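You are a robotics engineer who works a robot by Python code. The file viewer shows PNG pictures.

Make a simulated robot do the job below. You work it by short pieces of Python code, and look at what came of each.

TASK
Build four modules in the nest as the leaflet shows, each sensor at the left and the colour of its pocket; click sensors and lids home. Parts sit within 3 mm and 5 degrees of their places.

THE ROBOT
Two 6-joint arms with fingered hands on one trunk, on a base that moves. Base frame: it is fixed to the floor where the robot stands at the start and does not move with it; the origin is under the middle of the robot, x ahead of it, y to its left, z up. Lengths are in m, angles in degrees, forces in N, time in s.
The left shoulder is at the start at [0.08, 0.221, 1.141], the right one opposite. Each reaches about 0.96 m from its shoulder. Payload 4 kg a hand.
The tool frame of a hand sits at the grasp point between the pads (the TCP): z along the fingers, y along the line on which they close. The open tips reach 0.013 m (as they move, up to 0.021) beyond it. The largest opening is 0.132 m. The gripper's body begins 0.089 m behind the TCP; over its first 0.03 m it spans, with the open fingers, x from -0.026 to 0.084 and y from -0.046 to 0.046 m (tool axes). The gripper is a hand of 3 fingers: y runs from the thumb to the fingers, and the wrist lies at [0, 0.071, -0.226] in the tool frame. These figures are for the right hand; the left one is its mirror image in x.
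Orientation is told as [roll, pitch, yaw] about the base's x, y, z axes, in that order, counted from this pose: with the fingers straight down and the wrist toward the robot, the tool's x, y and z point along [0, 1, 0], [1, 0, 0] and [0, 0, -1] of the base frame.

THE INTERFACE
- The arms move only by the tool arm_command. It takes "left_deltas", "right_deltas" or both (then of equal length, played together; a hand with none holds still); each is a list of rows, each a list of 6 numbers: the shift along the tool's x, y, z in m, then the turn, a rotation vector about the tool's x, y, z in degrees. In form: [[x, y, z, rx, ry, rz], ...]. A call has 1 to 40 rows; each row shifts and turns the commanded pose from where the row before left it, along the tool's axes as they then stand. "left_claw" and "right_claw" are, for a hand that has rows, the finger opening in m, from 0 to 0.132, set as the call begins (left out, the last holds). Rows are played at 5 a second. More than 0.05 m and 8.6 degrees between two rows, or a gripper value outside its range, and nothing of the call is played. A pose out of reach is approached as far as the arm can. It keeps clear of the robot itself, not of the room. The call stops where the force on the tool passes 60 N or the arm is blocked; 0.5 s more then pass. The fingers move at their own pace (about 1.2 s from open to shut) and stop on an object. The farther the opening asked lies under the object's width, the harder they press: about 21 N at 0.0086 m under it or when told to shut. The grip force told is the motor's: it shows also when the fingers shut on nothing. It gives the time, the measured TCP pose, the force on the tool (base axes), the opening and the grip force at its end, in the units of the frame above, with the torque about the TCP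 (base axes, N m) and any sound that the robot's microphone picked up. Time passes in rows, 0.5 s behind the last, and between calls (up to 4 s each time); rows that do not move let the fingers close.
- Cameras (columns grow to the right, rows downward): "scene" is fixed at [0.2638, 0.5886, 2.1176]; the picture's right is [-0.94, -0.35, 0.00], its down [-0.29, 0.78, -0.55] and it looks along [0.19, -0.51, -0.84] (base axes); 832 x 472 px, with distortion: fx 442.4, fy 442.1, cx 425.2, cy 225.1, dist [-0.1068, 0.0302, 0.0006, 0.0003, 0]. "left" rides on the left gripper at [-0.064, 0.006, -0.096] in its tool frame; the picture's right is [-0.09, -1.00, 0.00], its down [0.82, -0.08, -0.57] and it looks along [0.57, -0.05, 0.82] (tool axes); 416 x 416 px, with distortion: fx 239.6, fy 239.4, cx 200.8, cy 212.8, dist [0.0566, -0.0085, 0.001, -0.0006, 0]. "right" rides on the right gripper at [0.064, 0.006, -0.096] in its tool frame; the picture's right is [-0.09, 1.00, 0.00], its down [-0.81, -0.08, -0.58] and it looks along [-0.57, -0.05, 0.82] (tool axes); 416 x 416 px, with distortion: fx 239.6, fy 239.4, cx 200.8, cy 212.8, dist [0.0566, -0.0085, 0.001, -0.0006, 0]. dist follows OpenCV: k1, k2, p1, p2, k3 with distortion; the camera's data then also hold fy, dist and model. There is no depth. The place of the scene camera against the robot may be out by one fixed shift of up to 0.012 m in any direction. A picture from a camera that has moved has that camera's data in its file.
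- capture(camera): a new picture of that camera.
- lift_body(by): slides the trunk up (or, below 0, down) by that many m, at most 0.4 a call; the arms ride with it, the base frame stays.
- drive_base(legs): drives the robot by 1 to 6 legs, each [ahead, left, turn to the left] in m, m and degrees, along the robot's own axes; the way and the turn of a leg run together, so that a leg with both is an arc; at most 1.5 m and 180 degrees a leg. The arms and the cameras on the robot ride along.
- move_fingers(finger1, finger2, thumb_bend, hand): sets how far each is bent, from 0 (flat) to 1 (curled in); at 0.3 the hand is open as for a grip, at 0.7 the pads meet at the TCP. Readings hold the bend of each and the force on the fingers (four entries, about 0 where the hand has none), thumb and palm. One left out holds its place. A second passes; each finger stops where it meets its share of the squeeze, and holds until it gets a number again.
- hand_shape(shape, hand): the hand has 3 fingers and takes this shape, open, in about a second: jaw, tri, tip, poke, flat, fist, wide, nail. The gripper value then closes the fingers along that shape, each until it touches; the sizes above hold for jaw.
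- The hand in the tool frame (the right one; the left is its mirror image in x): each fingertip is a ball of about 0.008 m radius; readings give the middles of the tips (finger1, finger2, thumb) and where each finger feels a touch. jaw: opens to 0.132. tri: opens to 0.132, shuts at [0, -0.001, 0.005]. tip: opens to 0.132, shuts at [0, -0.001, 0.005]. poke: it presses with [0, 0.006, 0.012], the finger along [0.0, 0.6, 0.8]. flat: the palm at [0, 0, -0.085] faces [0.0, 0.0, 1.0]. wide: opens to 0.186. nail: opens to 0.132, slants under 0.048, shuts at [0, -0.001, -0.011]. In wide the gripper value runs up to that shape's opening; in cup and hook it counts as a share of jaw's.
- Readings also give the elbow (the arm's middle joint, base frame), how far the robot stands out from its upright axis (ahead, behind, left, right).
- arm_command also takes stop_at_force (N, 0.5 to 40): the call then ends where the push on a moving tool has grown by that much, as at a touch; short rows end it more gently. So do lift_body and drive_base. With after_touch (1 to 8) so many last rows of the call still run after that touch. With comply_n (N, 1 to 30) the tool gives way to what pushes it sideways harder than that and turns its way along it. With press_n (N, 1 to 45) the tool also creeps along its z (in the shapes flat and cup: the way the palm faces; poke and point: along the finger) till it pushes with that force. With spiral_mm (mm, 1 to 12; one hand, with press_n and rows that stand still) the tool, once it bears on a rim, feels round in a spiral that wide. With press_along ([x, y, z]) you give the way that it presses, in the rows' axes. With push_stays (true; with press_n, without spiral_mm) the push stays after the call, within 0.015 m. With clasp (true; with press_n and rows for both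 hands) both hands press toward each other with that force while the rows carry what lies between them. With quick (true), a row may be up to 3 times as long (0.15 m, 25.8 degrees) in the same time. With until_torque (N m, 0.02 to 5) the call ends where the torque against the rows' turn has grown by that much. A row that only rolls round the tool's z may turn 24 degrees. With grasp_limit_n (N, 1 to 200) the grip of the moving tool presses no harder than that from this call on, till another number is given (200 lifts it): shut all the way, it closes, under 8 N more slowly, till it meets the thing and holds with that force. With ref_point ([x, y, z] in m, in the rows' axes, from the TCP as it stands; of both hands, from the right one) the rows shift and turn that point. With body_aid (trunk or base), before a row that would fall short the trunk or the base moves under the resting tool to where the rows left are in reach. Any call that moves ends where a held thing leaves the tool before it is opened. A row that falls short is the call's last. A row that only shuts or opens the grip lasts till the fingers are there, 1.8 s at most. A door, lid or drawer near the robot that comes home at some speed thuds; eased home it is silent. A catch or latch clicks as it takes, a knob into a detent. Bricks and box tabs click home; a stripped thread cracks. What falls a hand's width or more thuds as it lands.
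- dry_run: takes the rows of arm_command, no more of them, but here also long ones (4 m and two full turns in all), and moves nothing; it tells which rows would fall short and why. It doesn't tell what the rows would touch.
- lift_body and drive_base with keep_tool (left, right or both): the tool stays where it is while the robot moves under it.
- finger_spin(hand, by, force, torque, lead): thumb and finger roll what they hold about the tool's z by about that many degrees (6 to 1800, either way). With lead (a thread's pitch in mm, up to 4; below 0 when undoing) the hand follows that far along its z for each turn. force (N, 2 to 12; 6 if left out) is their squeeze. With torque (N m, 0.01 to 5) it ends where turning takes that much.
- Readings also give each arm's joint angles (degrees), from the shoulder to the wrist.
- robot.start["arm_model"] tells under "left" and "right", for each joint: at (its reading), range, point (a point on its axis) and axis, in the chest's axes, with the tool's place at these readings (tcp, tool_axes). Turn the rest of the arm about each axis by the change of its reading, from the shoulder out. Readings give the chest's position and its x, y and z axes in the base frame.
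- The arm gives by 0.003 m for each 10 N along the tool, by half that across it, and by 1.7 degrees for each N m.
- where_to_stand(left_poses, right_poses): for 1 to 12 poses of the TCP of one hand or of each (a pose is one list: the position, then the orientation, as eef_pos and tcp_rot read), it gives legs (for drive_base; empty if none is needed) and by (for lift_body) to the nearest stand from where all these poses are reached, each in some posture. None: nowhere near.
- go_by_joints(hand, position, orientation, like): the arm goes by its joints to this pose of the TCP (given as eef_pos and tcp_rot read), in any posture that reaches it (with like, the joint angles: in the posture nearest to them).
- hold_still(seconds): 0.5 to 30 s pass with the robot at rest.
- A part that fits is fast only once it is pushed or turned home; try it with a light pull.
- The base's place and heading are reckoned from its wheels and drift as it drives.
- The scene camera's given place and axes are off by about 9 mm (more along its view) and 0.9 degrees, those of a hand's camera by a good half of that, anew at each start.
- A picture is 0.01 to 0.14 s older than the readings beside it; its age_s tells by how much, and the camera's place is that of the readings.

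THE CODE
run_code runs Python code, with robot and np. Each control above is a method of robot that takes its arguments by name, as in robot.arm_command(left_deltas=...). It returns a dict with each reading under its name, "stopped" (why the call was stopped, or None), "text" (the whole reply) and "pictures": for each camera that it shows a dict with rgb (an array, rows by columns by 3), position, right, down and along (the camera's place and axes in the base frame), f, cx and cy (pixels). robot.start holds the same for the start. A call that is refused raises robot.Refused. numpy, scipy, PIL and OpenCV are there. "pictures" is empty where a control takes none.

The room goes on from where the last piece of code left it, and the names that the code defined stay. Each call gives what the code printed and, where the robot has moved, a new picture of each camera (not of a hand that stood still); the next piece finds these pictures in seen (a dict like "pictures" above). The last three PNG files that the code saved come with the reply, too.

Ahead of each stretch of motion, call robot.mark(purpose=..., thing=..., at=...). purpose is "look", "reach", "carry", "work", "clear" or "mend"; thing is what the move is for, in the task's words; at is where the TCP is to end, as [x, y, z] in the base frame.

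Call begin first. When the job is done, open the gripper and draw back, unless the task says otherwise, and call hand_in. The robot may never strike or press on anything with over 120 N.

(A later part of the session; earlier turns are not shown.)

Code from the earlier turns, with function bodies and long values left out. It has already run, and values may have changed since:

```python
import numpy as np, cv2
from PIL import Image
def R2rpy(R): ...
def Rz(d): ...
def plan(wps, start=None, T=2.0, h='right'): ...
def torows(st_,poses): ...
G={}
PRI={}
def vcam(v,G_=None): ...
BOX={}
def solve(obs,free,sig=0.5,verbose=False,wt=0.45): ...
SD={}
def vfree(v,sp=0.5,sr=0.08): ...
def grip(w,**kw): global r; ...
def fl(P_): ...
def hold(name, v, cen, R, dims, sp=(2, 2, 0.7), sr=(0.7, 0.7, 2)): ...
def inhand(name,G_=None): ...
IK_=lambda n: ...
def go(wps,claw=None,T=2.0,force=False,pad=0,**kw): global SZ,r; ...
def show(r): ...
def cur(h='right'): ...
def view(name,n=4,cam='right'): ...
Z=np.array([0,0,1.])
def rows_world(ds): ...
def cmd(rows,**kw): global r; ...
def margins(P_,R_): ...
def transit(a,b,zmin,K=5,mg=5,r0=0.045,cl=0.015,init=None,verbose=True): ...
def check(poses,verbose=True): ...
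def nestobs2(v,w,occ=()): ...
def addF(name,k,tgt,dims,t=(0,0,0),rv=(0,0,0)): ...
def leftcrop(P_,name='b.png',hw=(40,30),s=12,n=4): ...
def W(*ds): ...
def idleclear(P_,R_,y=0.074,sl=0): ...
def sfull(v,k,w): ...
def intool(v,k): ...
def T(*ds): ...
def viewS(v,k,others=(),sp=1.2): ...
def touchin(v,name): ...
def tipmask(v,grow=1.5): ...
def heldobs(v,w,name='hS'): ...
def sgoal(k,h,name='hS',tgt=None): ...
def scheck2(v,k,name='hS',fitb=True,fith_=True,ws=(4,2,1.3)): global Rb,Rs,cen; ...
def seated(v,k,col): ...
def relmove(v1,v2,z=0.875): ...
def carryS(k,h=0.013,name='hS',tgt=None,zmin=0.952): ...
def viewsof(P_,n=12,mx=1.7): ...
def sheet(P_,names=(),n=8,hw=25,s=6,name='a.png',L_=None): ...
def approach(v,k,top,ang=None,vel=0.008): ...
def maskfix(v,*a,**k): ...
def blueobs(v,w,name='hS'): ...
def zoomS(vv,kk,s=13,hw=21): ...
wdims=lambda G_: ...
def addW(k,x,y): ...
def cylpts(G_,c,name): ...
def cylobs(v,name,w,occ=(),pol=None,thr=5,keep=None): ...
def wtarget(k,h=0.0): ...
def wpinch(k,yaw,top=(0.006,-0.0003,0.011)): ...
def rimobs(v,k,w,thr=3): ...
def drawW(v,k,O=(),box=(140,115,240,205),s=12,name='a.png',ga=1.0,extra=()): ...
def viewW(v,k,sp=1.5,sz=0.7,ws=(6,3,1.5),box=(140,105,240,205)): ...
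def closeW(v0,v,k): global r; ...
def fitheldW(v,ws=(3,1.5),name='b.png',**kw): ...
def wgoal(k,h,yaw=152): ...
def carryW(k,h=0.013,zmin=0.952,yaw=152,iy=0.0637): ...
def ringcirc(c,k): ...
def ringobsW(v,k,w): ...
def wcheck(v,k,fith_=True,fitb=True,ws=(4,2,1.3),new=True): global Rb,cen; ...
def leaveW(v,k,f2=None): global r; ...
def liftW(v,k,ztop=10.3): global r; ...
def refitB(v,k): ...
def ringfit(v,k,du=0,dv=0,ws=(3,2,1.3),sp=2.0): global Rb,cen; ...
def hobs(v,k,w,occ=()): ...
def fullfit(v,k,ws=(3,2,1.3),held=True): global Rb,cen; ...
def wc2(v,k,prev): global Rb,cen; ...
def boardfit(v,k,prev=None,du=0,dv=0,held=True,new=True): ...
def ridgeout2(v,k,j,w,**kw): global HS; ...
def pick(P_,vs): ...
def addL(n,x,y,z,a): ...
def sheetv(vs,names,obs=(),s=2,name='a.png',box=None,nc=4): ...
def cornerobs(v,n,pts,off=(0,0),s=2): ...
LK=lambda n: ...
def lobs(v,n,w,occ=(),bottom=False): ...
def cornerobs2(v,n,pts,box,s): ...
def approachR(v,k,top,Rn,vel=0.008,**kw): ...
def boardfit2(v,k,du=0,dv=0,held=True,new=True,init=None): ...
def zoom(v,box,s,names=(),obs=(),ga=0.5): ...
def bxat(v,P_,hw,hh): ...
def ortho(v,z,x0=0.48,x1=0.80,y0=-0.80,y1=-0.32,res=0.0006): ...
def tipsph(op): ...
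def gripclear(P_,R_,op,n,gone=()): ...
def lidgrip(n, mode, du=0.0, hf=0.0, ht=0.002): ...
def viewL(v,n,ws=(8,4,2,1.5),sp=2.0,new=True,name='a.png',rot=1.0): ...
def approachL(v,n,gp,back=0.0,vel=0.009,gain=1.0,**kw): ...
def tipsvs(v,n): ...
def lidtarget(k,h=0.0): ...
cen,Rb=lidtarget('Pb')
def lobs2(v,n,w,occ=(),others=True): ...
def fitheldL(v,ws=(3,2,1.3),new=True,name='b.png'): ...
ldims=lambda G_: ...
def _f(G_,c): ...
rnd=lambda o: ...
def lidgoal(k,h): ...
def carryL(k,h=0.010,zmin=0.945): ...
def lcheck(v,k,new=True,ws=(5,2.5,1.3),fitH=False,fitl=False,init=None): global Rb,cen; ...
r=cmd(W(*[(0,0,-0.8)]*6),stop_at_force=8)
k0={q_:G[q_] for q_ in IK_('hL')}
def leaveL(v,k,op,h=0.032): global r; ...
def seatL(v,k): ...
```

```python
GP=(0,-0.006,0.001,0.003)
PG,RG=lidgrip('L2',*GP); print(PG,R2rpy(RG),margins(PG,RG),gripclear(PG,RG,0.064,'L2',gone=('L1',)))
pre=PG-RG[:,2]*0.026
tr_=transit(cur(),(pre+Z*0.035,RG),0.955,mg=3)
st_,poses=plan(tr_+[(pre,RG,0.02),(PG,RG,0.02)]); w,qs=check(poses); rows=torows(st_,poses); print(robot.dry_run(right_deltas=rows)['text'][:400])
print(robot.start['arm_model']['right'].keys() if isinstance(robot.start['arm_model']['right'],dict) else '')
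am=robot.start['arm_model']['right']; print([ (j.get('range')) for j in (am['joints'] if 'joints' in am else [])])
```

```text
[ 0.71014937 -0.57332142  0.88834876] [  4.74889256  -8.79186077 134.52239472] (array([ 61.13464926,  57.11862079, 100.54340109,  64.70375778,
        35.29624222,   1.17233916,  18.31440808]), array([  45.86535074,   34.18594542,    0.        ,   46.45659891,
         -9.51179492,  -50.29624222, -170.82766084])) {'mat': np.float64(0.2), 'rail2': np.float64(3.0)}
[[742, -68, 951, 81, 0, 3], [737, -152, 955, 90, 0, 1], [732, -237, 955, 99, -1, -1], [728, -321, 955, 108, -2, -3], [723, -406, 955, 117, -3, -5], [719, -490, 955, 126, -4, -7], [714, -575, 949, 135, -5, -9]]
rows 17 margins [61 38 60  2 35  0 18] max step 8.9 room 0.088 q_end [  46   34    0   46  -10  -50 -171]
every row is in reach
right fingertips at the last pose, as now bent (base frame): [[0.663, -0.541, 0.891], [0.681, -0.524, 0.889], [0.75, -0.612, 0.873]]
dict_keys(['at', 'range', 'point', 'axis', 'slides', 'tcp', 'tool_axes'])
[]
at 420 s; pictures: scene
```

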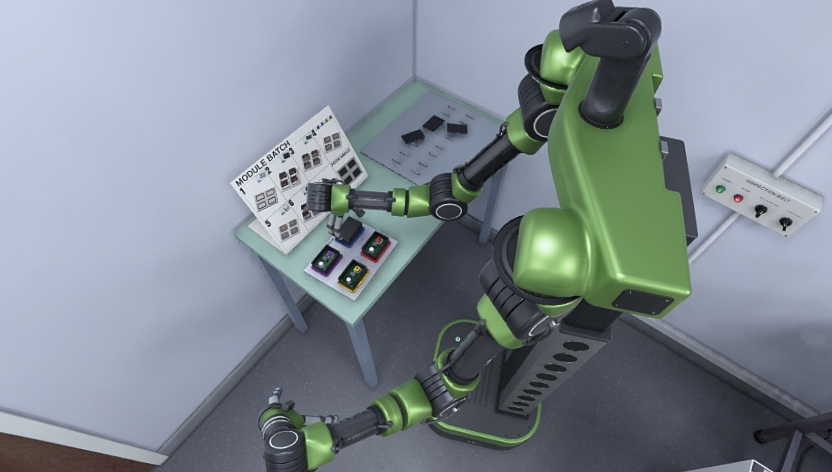

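```python
print(am['range'])
LS=['L2','L3','L4']
robot.mark(purpose='reach',thing='lid',at=fl(PG))
RP_=Rz(-1.0)@RG
tr_=transit(cur(),(pre+Z*0.03,RP_),0.95,mg=3,verbose=False)
go(tr_+[(pre,RP_,0.02)],claw=0.068,force=True)
print(r['right_joint angles'],r["right joints allow a turn about the tool's z of"])
t=viewL('l2a','L2',rot=2); tipsvs('l2a','L2')
```

```text
[[-107.0, 107.0], [-66.0, 124.0], [0.0, 0.0], [2.0, 147.0], [-164.0, 164.0], [-115.0, 115.0], [-172.0, 172.0]]
rows 16 margins [61 37 61  2 40  1 24] max step 8.4 room 0.085 q_end [  46   34    0   51  -10  -55 -170]
t 424.8 stopped None | P [0.7138, -0.574, 0.9123] rpy [4.6, -9.2, 133.5] F [0.8, 0.7, 0.0] M [0.01, 0.04, 0.04] open 0.0679 grip 0.2 ff [0.1, 0.0, 0.0, 0.0, 0.1, 0.1]
   err mm/deg [-0.7  0.6 -1.7] [ 0.4   0.17 -0.05]
[45.9, 33.0, 0.0, 53.2, -9.1, -56.1, -170.8] [60.0, 0.0]
l2a L2:104/0.13 L2:19/0.08
view [-0.  -0.8 -0.2] [0.2 0.2 0.3] apq [43.7  5.   9.2] lid centre in tool [-6.5  0.  31. ]
tips in lid frame [[-18.9, 41.6, 25.3], [4.9, 42.3, 26.3], [-6.2, -43.1, 27.0]] tip z [0.9151 0.9141 0.9022]
at 425 s; pictures: scene, right, a.png
```

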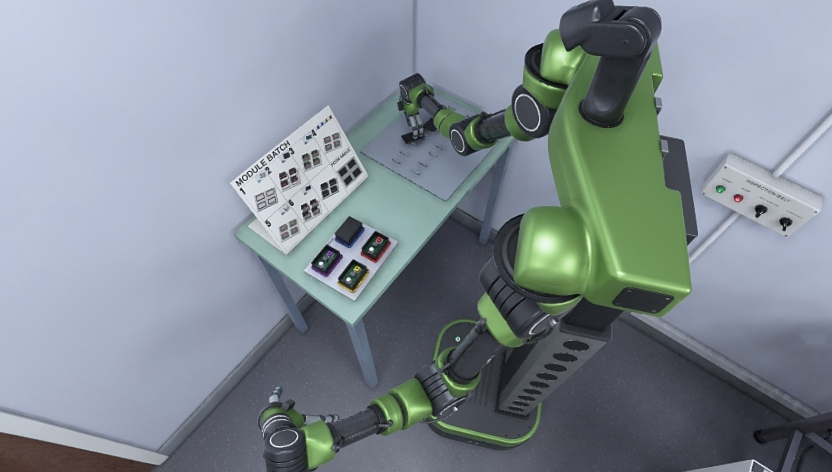

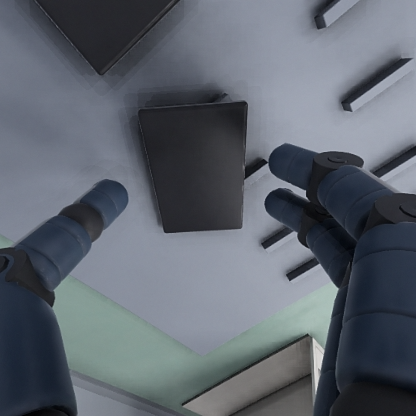

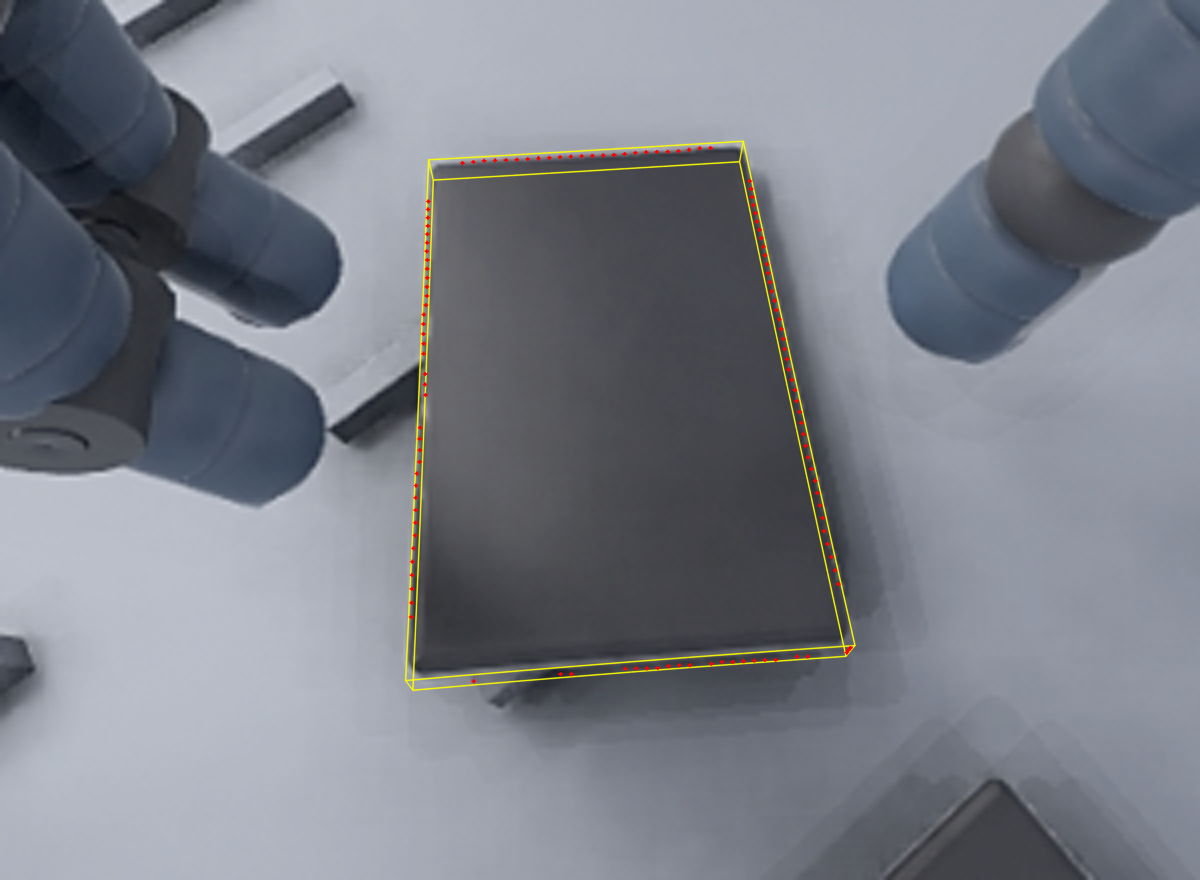

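```python
r=approachL('l2a','L2',GP,back=0.002,right_claw=0.063)
t=viewL('l2b','L2',ws=(5,2.5,1.5)); tipsvs('l2b','L2'); print(r.get('right_touch'),r['right_joint angles'])
```

```text
move (tool) [-0.5  0.1 23. ] [-0.1  0.4  0.5]
t 425.9 stopped None | P [0.7113, -0.5729, 0.8892] rpy [5.3, -8.9, 132.9] F [-0.4, 0.3, -0.5] M [-0.01, -0.02, -0.02] open 0.0623 grip 0.1 ff [0.0, 0.0, 0.0, 0.0, 0.1, 0.1]
l2b L2:108/0.12 L2:29/0.13
view [-0.1 -0.1 -0.5] [0.1 0.1 0.2] apq [43.7  5.3  9.2] lid centre in tool [-5.   0.1  7.3]
tips in lid frame [[-17.0, 38.5, 2.1], [7.4, 38.7, 2.2], [-5.3, -40.0, 3.6]] tip z [0.8917 0.8896 0.8796]
None [45.6, 33.4, 0.0, 48.5, -10.9, -51.9, -168.8]
at 426 s; pictures: scene, right, a.png
```

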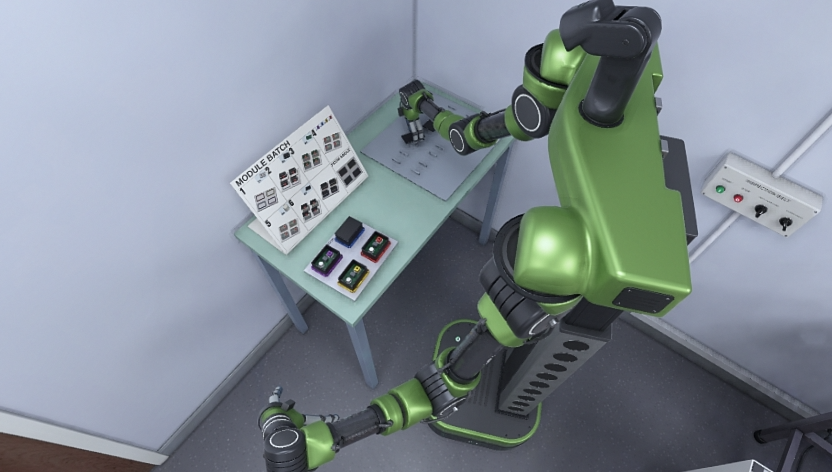

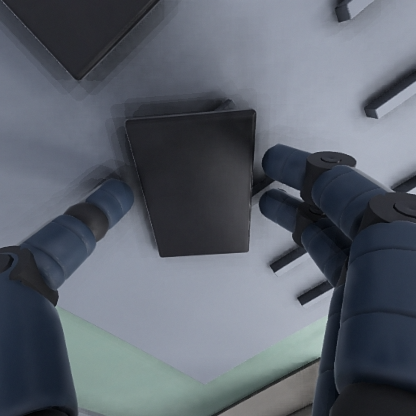

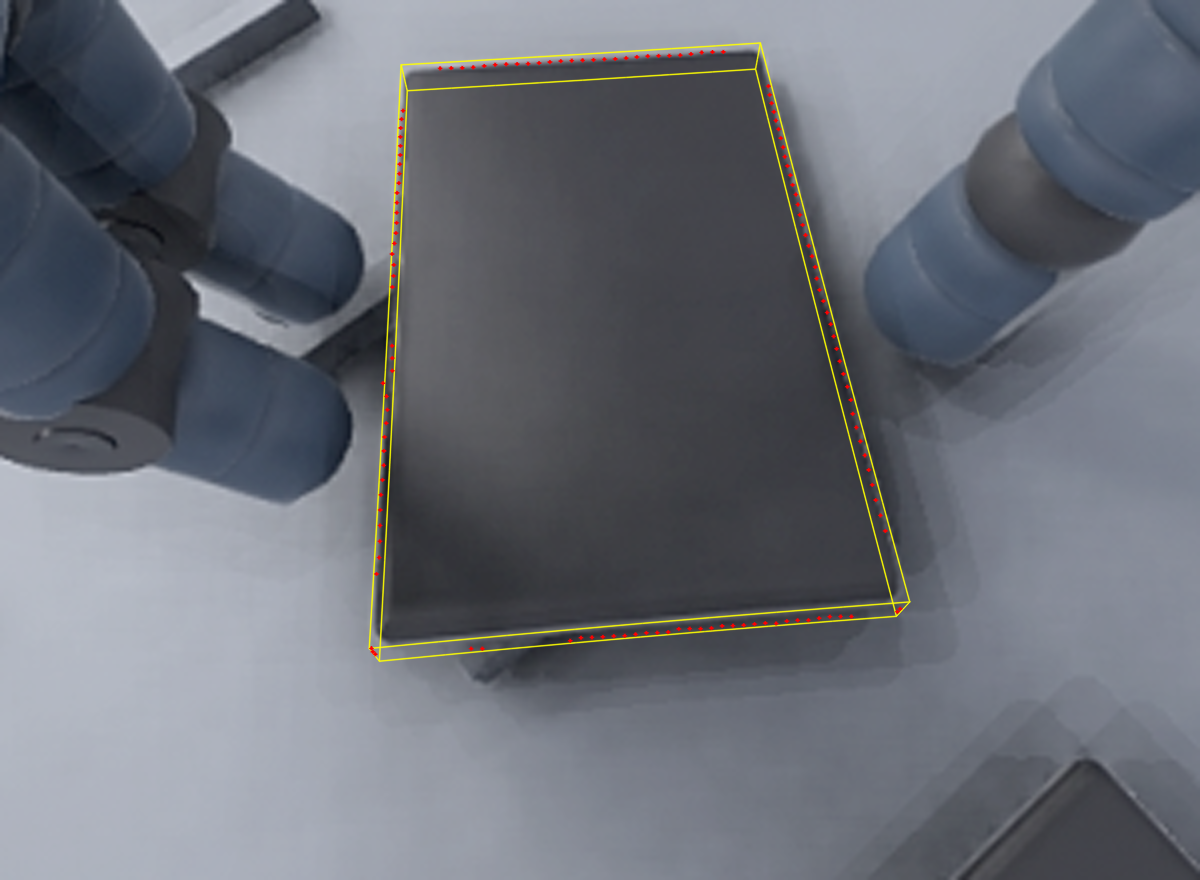

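```python
r=cmd(T((0,0,0.7),(0,0,0.6)),stop_at_force=2.5)
t=viewL('l2c','L2',ws=(3,1.5)); tipsvs('l2c','L2'); print(r.get('right_touch'))
def closeL(v0,v,n,w):
    global r
    c=vcam(v0); b=BOX[n](G,c); X=c['Pt']+np.array(r['right_fingertips'])@c['Rt'].T; hh=((X-b[0])@b[1]*1e3)[:,2]
    if hh[:2].max()<2.3 and hh[2]<3.8 and hh.min()>-2 and not (np.array(r['right_finger forces'])>3).any():
        r=grip(w-0.02,grasp_limit_n=12); print(r.get('right_touch'))
        hold('hL',v0,b[0],b[1],ldims,sp=(2,2,2),sr=(3,3,2)); fitheldL(v,ws=(6,3,2,1.3)); return True
    print('not closed',hh); return False
ok=closeL('l2c','l2d','L2',G['lW'])
```

```text
t 426.9 stopped None | P [0.7112, -0.5723, 0.8887] rpy [5.2, -8.8, 132.9] F [0.1, 0.2, 1.9] M [-0.08, -0.04, 0.01] open 0.0617 grip 0.0 ff [0.0, 0.0, 0.0, 0.0, 1.8, 0.1]
l2c L2:104/0.11 L2:32/0.15
view [-0.2 -1.1 -0.9] [0.1 0.1 0.2] apq [43.7  5.3  9.2] lid centre in tool [-4.9  0.7  6.2]
tips in lid frame [[-16.9, 37.8, 0.9], [7.5, 38.1, 1.1], [-5.1, -40.7, 2.6]] tip z [0.8904 0.8884 0.8785]
[None, None, [-0.0052, -0.0436, 0.0142]]
t 427.9 stopped None | P [0.712, -0.5726, 0.8884] rpy [5.3, -8.9, 132.9] F [0.4, -0.3, 1.4] M [-0.01, -0.02, -0.04] open 0.0502 grip 12.2 ff [5.2, 5.7, 0.0, 0.0, 11.6, 0.1]
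tips [[0.0116, 0.0327, 0.0042], [-0.0124, 0.0331, 0.0051], [-0.0003, -0.0335, 0.0035]]
[[0.0111, 0.0269, 0.0043], [-0.0121, 0.0282, 0.0054], [-0.0005, -0.0284, 0.0054]]
l2d hL:74/0.09 hL:33/0.14
inhand sd [0.2 0.1 0.3 0.8 0.4 0.2] centre [-5.  -0.3  5.4] normal [0.3 0.4] tips [[-16.5, 33.0, 1.5], [7.5, 33.3, 0.4], [-4.8, -33.2, 1.7]]
at 428 s; pictures: scene, right, a.png, b.png
```

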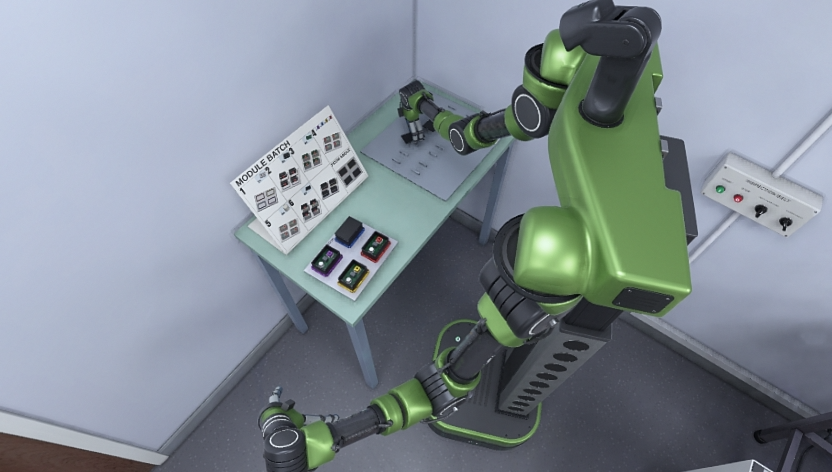

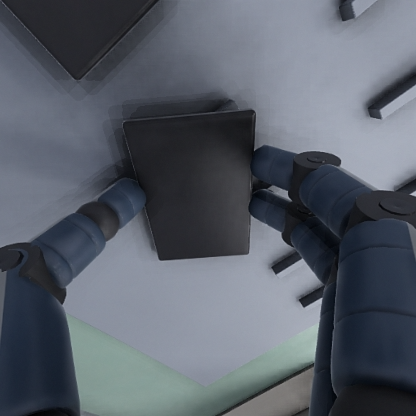

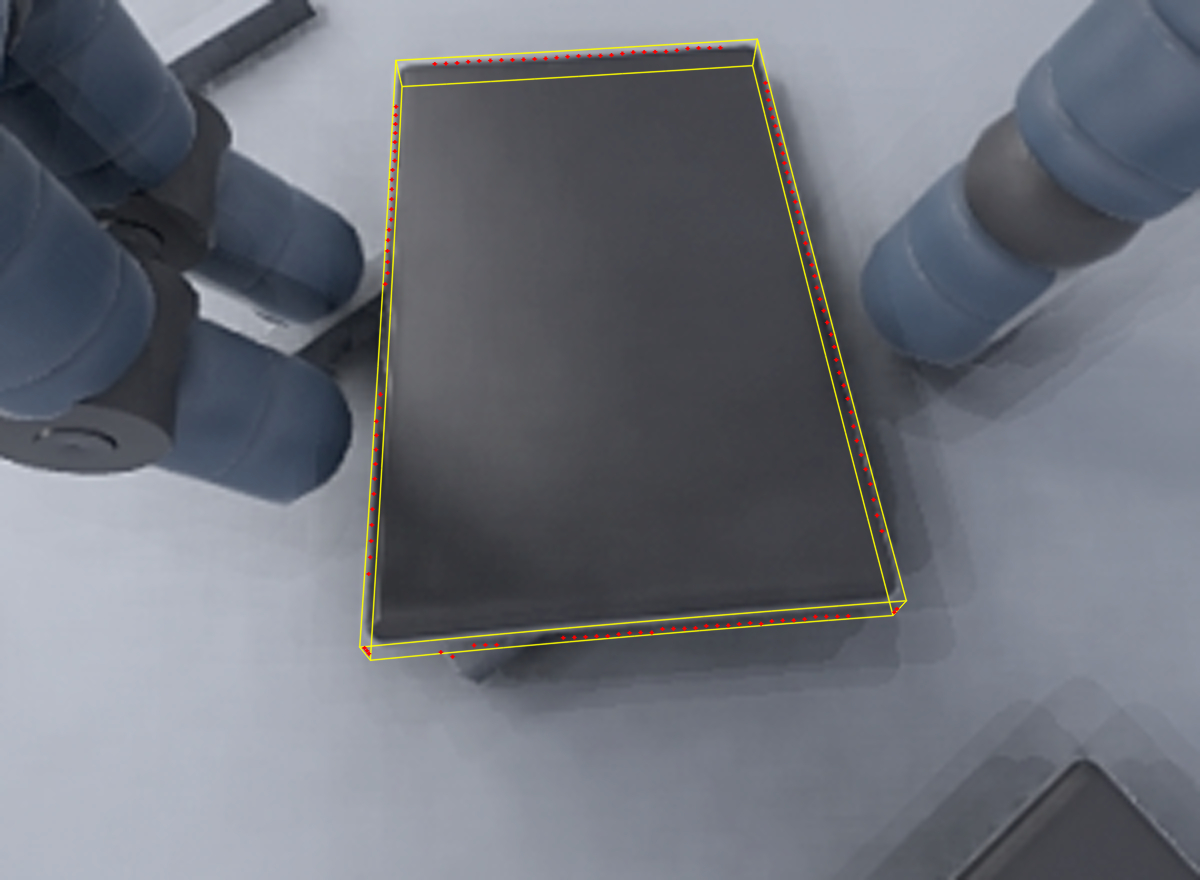

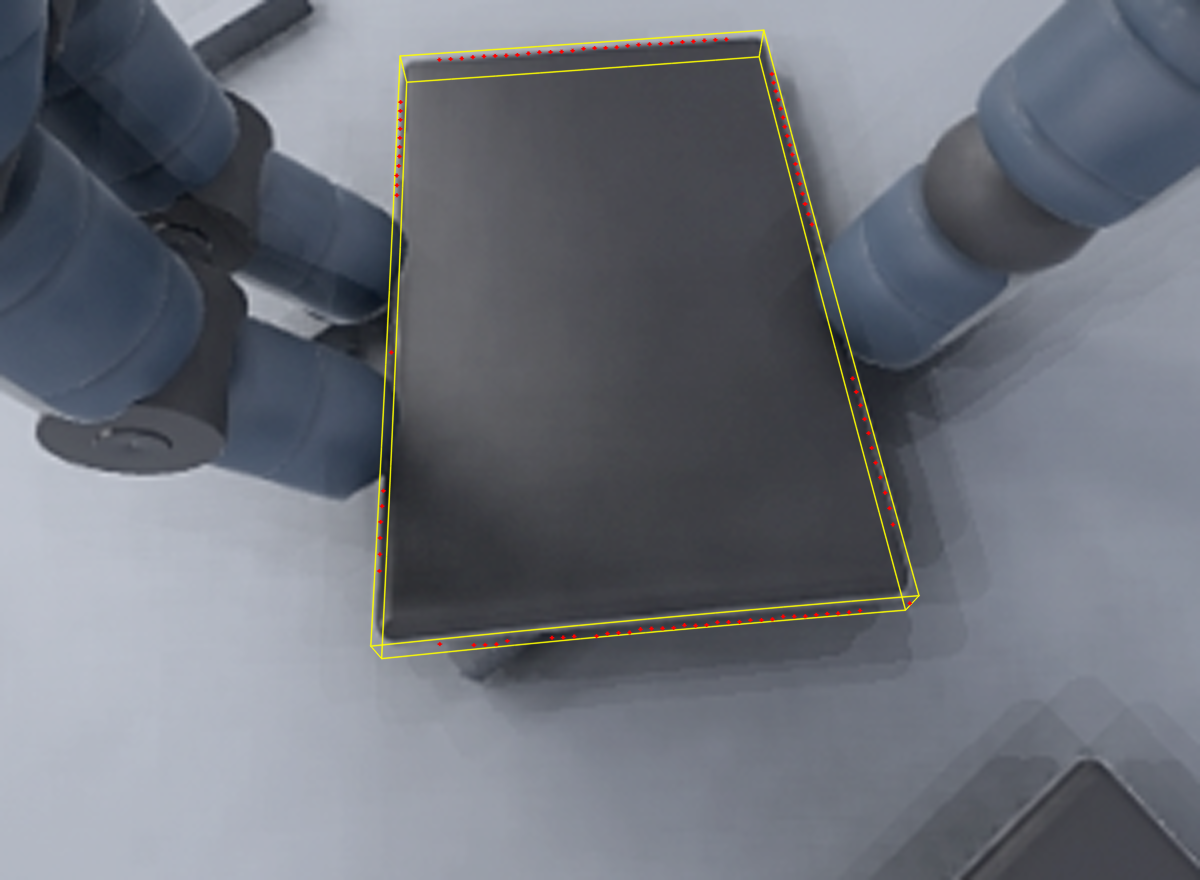

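```python
def liftL(v,k):
    global r
    robot.mark(purpose='carry',thing='lid',at=fl(lidtarget(k)[0]+Z*0.005))
    r=cmd(rows_world([Z*d*1e-3 for d in (1,2.5,4.5,6,7)])); print(r.get('right_touch'))
    t0=inhand('hL')[0].copy(); fitheldL(v,ws=(3,2,1.3)); t,R_=inhand('hL'); X=(np.array(r['right_fingertips'])-t)@R_*1e3; ff_=r['right_finger forces']
    return np.linalg.norm(t-t0)<0.002 and X[:,2].max()<4.5 and X[:,2].min()>-3.5 and min(ff_[0],ff_[1])>2.5
G['HPyv']=0.0
if liftL('l2e','Py'):
    carryL('Py',h=0.009); d,rv=lcheck('l2f','Py')
```

```text
t 429.5 stopped None | P [0.7099, -0.5714, 0.9082] rpy [5.3, -8.9, 132.9] F [0.3, -0.4, 0.7] M [-0.02, -0.06, 0.02] open 0.0499 grip 12.1 ff [5.7, 6.1, 0.0, 0.0, 11.8, 0.0]
[[0.0108, 0.0269, 0.0048], [-0.0121, 0.0281, 0.0051], [-0.0002, -0.0275, 0.0036]]
l2e hL:77/0.10 hL:16/0.65
inhand sd [0.2 0.1 0.3 0.8 0.4 0.2] centre [-5.2 -0.3  5.3] normal [-0.5  0.3] tips [[-16.8, 33.0, 1.1], [7.2, 33.4, 0.4], [-5.0, -33.2, 1.6]]
[0.6595 0.0669 0.9253] [ -0.5  -0.3 170.2]
[[710, -571, 922, 134, -5, -9], [710, -456, 945, 137, -6, -7], [697, -355, 947, 144, -4, -6], [685, -251, 946, 152, -2, -5], [676, -146, 945, 158, -1, -3], [668, -39, 945, 164, 0, -2], [659, 67, 943, 170, 0, 0]]
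rows 22 margins [62 27 43 41 41  3 27] max step 7.7 room 0.097 q_end [ -29    7    0   92  -29  -72 -131]
t 435.1 stopped None | P [0.6574, 0.0677, 0.9282] rpy [-0.7, -0.5, 170.1] F [-0.9, 0.2, 0.0] M [-0.02, -0.06, 0.03] open 0.0493 grip 11.7 ff [5.7, 6.0, 0.1, 0.0, 11.5, 0.0]
   err mm/deg [-2.1  0.8  2.9] [ 0.25  0.15 -0.05]
[0.55, 0.55, 0.55] [[0.0106, 0.0276, 0.0047], [-0.0119, 0.0284, 0.0052], [0.0, -0.0274, 0.004]]
l2f nest:6/0.10 Pp0:13/0.04 Pp1:6/0.03 Pb3:1/0.24 Py1:13/0.12 Pr3:1/0.09
view [-0.4 -0.1  0.1] [0.3 0.1 0.5] H [-0.33  0.    0.  ] | lid - seat [-0.27  2.13 12.19] rot [ 0.15 -0.23 -0.07] F [0.  0.9 0. ]
at 435 s; pictures: scene, right, b.png, a.png
```

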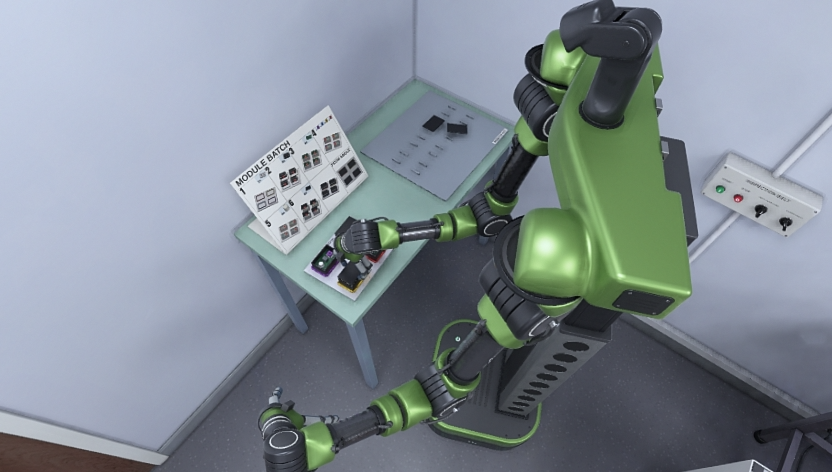

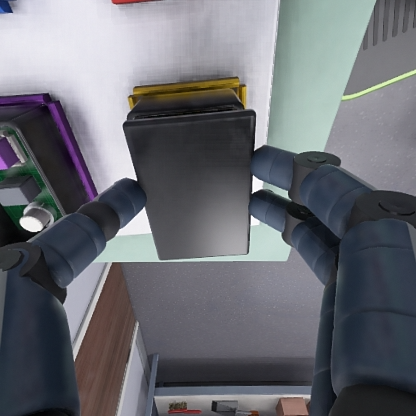

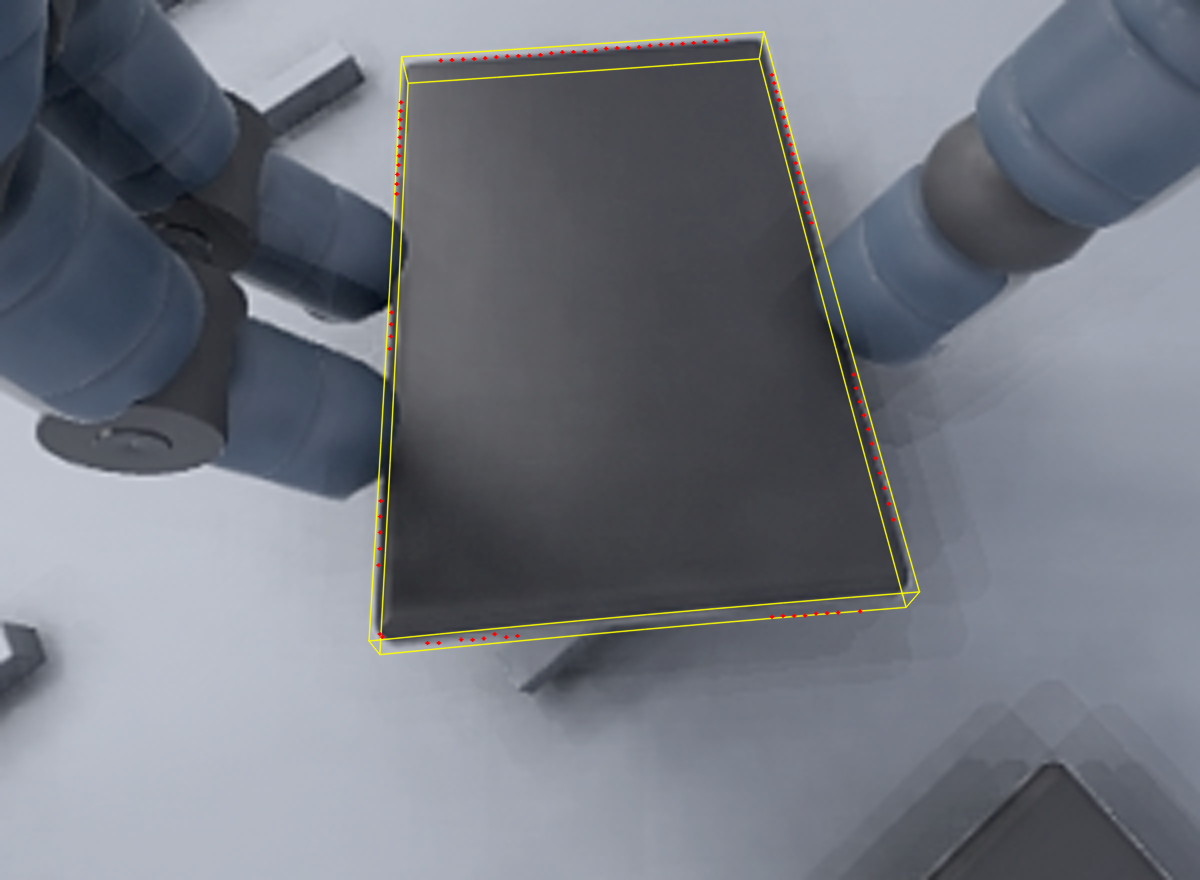

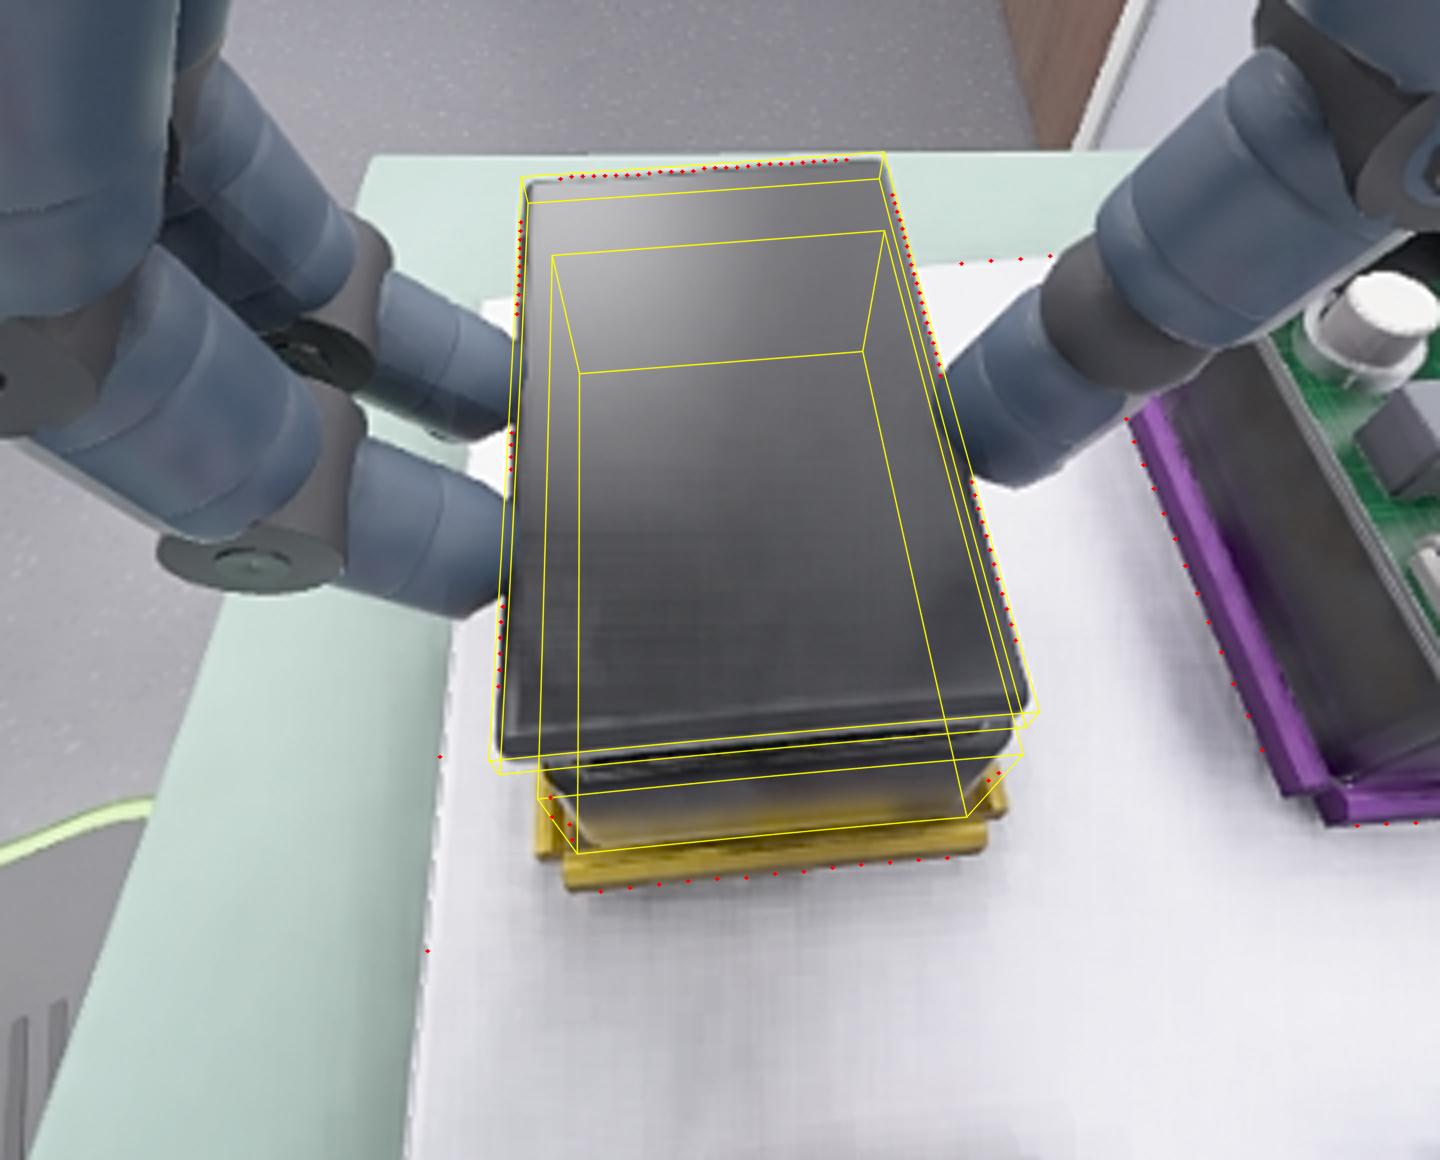

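```python
def joint_inhand(vs):
    for w in (2,1.3):
        O=[]
        for v in vs: o=lobs2(v,'hL',w,others=False); O+=o if v!=vs[-1] else o[:1]
        solve(O,IK_('hL'))
    t,R_=inhand('hL'); print('centre',np.round(t*1e3,1),'normal',np.round(np.degrees(R_[:2,2]),1))
joint_inhand(['l2d','l2e','l2f'])
r=cmd(W((0.1,-0.6,-2.8),(0.05,-0.4,-2.2),(0,0,-0.8)),stop_at_force=3)
d,rv=lcheck('l2g','Py')
```

```text
centre [-4.9 -0.3  5.1] normal [-0.1  0.3]
t 436.0 stopped None | P [0.6602, 0.0672, 0.9219] rpy [-0.7, -0.5, 170.1] F [-0.1, 0.3, 0.1] M [0.02, -0.01, -0.06] open 0.0493 grip 11.4 ff [5.8, 6.0, 0.0, 0.1, 11.6, 0.0]
l2g nest:17/0.20 Pp0:13/0.07 Pp1:5/0.03 Py1:10/0.12 Pr3:2/0.19
view [-1.  -0.6 -0.6] [0.2 0.1 0.3] H [-0.33  0.    0.  ] | lid - seat [-1.29  0.17  5.15] rot [ 0.18 -0.64  0.04] F [0.3 0.1 0.1]
at 436 s; pictures: scene, right, a.png
```

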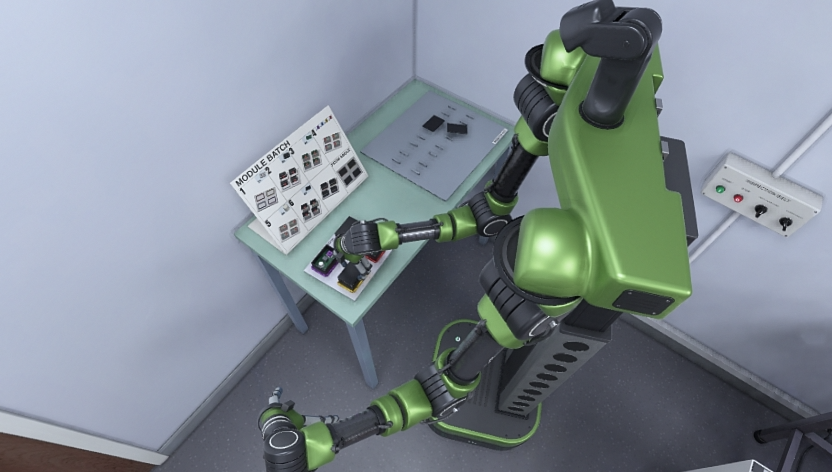

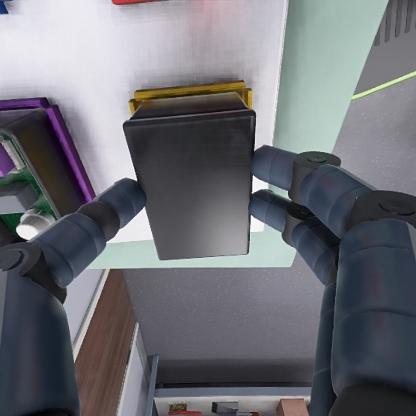

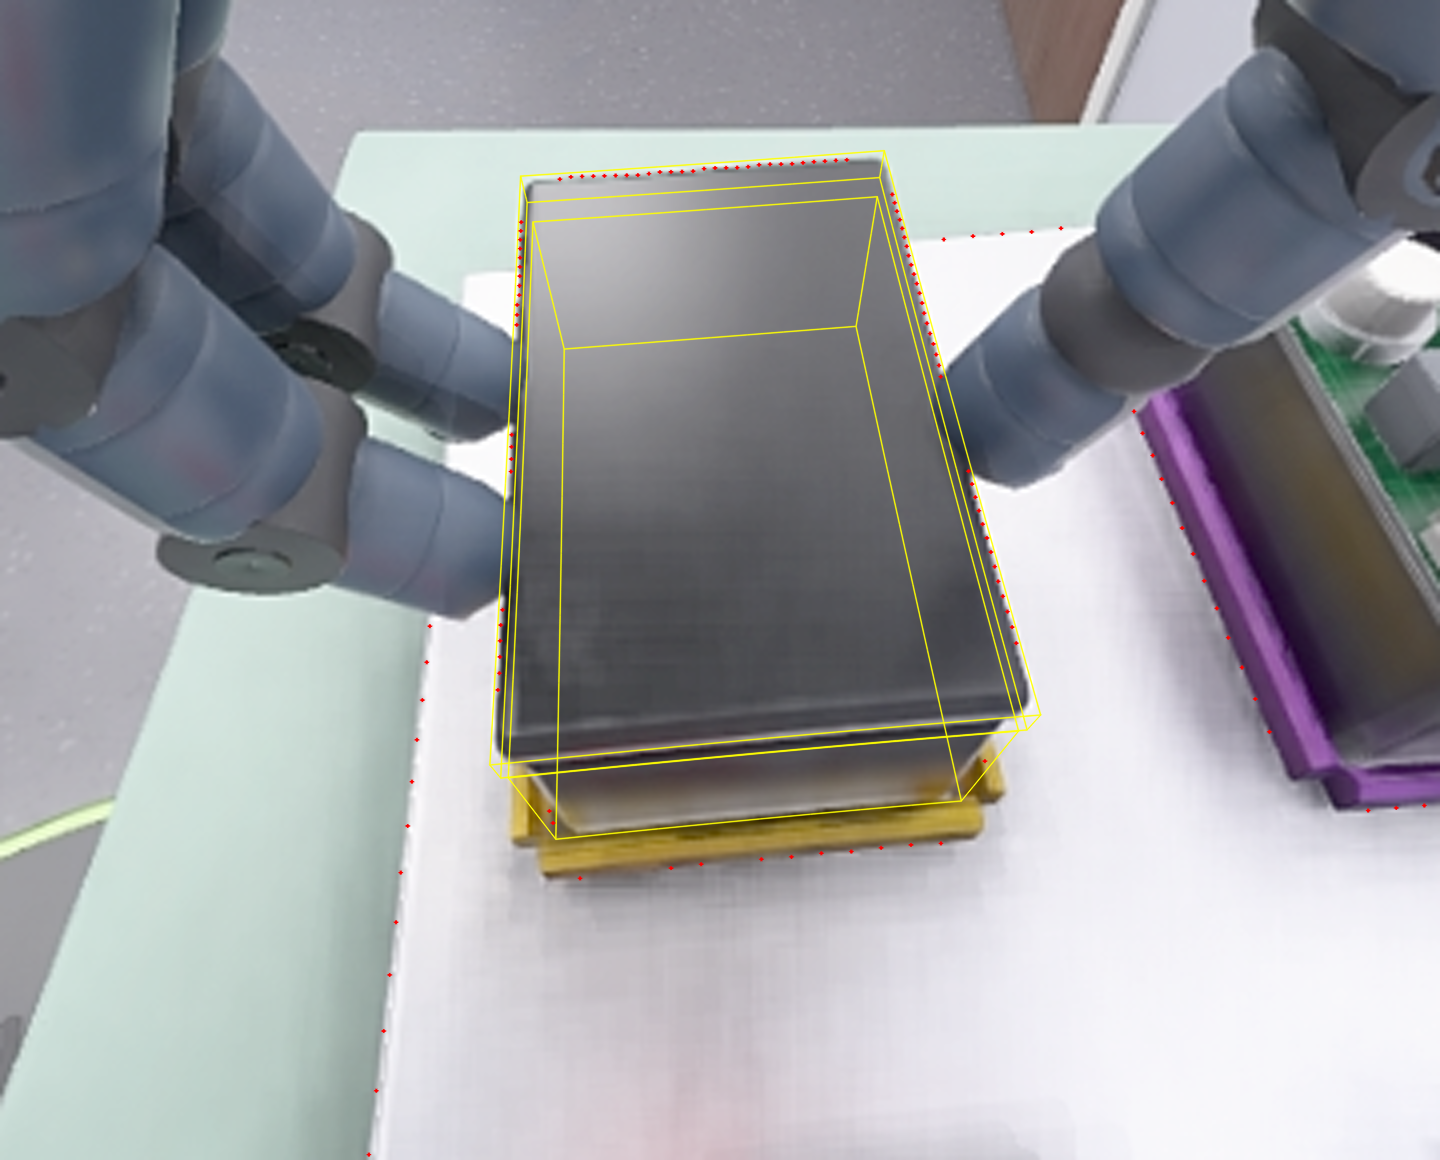

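```python
r=cmd(W((0.8,-0.1,-0.7),(0.25,0,-0.5)),stop_at_force=2.5)
d,rv=lcheck('l2h','Py',init=(-0.7,-0.4,-0.4))
```

```text
t 436.7 stopped None | P [0.6617, 0.0681, 0.9198] rpy [-0.7, -0.5, 170.1] F [-1.1, -0.5, 0.5] M [0.04, 0.01, 0.01] open 0.0493 grip 11.4 ff [5.9, 6.0, 0.0, 0.0, 11.6, 0.0]
l2h nest:17/0.10 Pp0:13/0.07 Pp1:5/0.11 Py1:14/0.11
view [-1.5 -1.2  0.5] [0.2 0.1 0.3] H [-0.33  0.    0.  ] | lid - seat [ 0.06 -0.55  4.33] rot [ 0.14 -0.64  0.03] F [-0.7  1.   0.5]
at 437 s; pictures: scene, a.png
```

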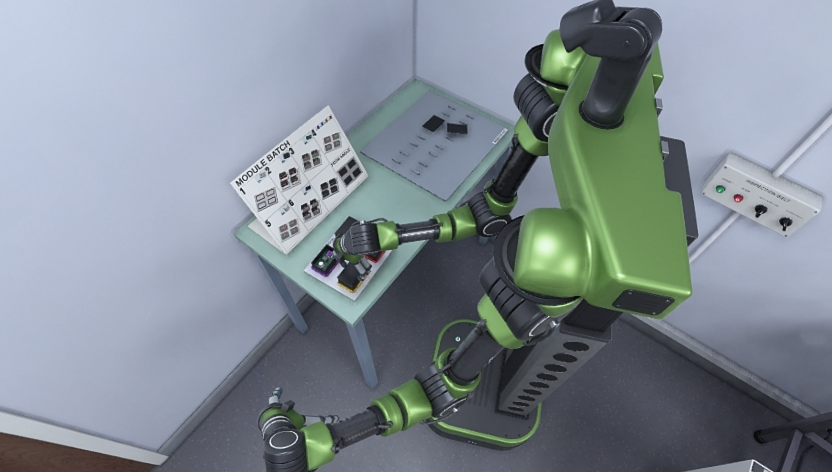

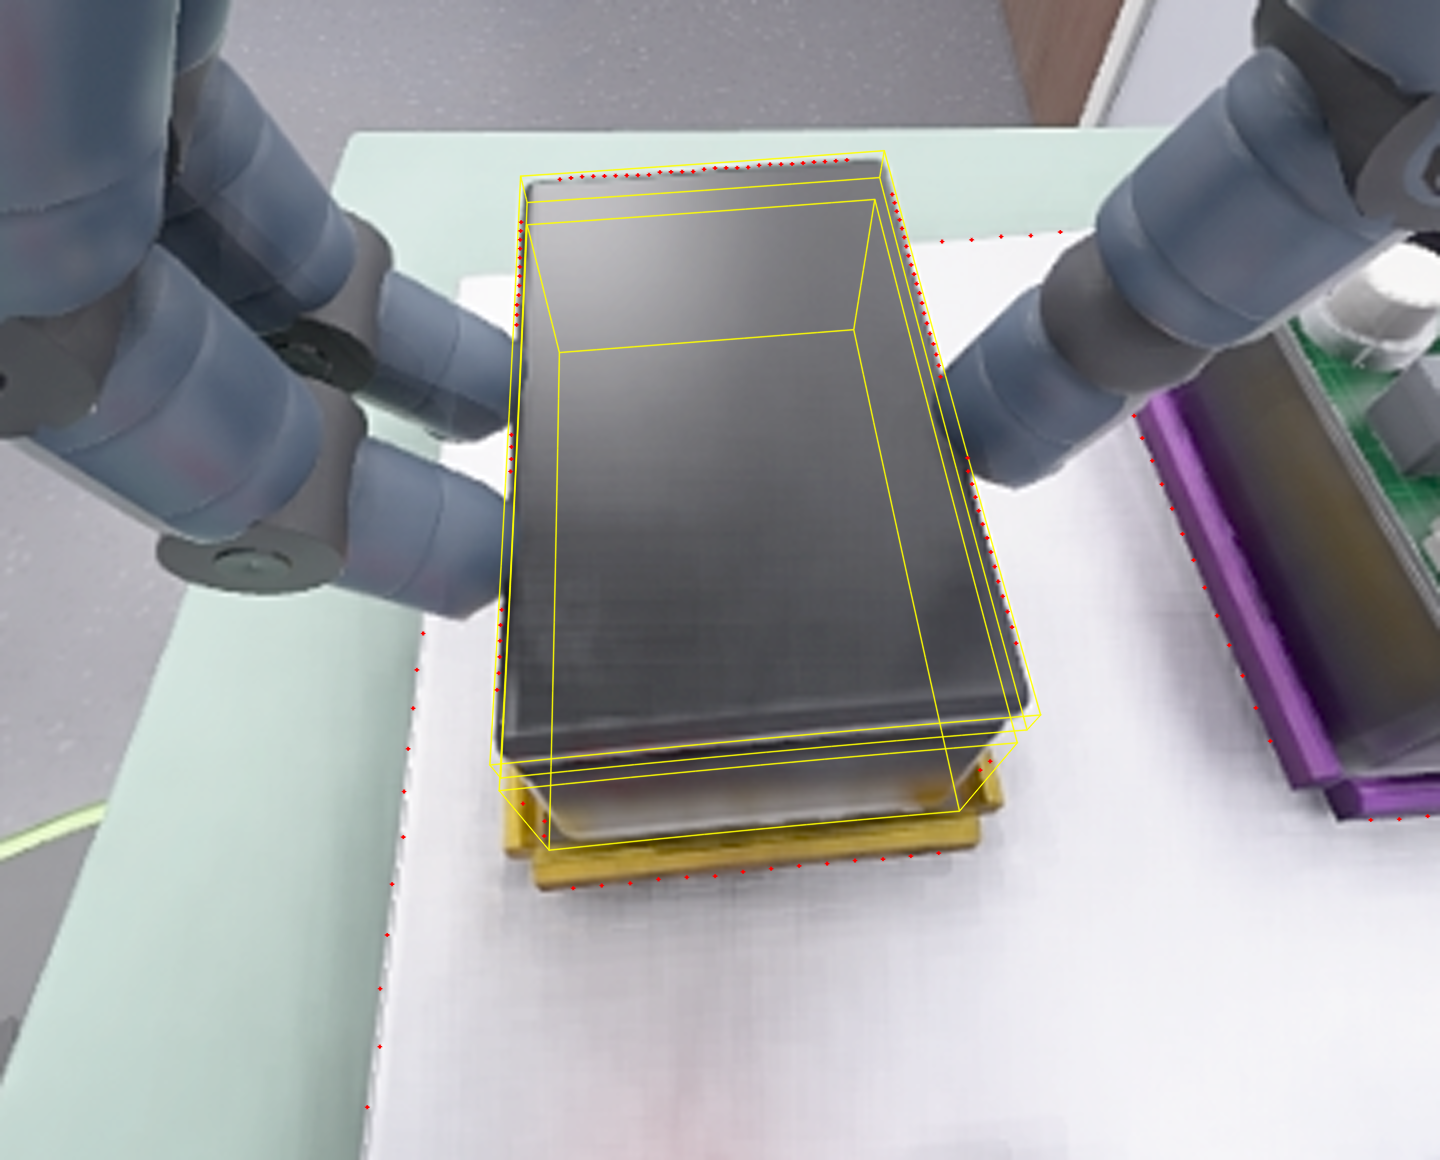

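```python
r=cmd(W((0,0.3,-0.6),(0,0.05,-0.8),*[(0,0,-0.9)]*3,*[(0,0,-0.6)]*5),stop_at_force=5)
d,rv=lcheck('l2i','Py',init=(-0.9,-0.6,-0.2)); print(r.get('right_touch'))
```

```text
t 439.0 stopped stopped in row 9 (right hand): the force on the tool changed by as much as was asked; the commanded pose now lies on the row's line, as far along as the tool got | P [0.6607, 0.0667, 0.9186] rpy [-0.7, -0.5, 170.1] F [-1.2, 0.2, -0.4] M [-0.01, 0.02, 0.0] open 0.0507 grip 12.1 ff [6.5, 6.5, 0.0, 0.0, 11.8, 0.0]
   > heard: snap
   > stopped in row 9 (right hand): the force on the tool changed by as much as was asked; the commanded pose now lies on the row's line, as far along as the tool got
l2i nest:18/0.31 Pp0:12/0.05 Pp1:5/0.10 Py1:11/0.11
view [-1.3 -0.3 -0.4] [0.2 0.1 0.3] H [-0.33  0.    0.  ] | lid - seat [-0.77 -0.3   1.7 ] rot [ 0.2  -0.62  0.  ] F [-0.   1.2 -0.4]
[[0.0115, 0.0274, 0.0057], [-0.0119, 0.0268, 0.005], [0.0001, -0.028, 0.0046]]
at 439 s; pictures: scene, a.png
```

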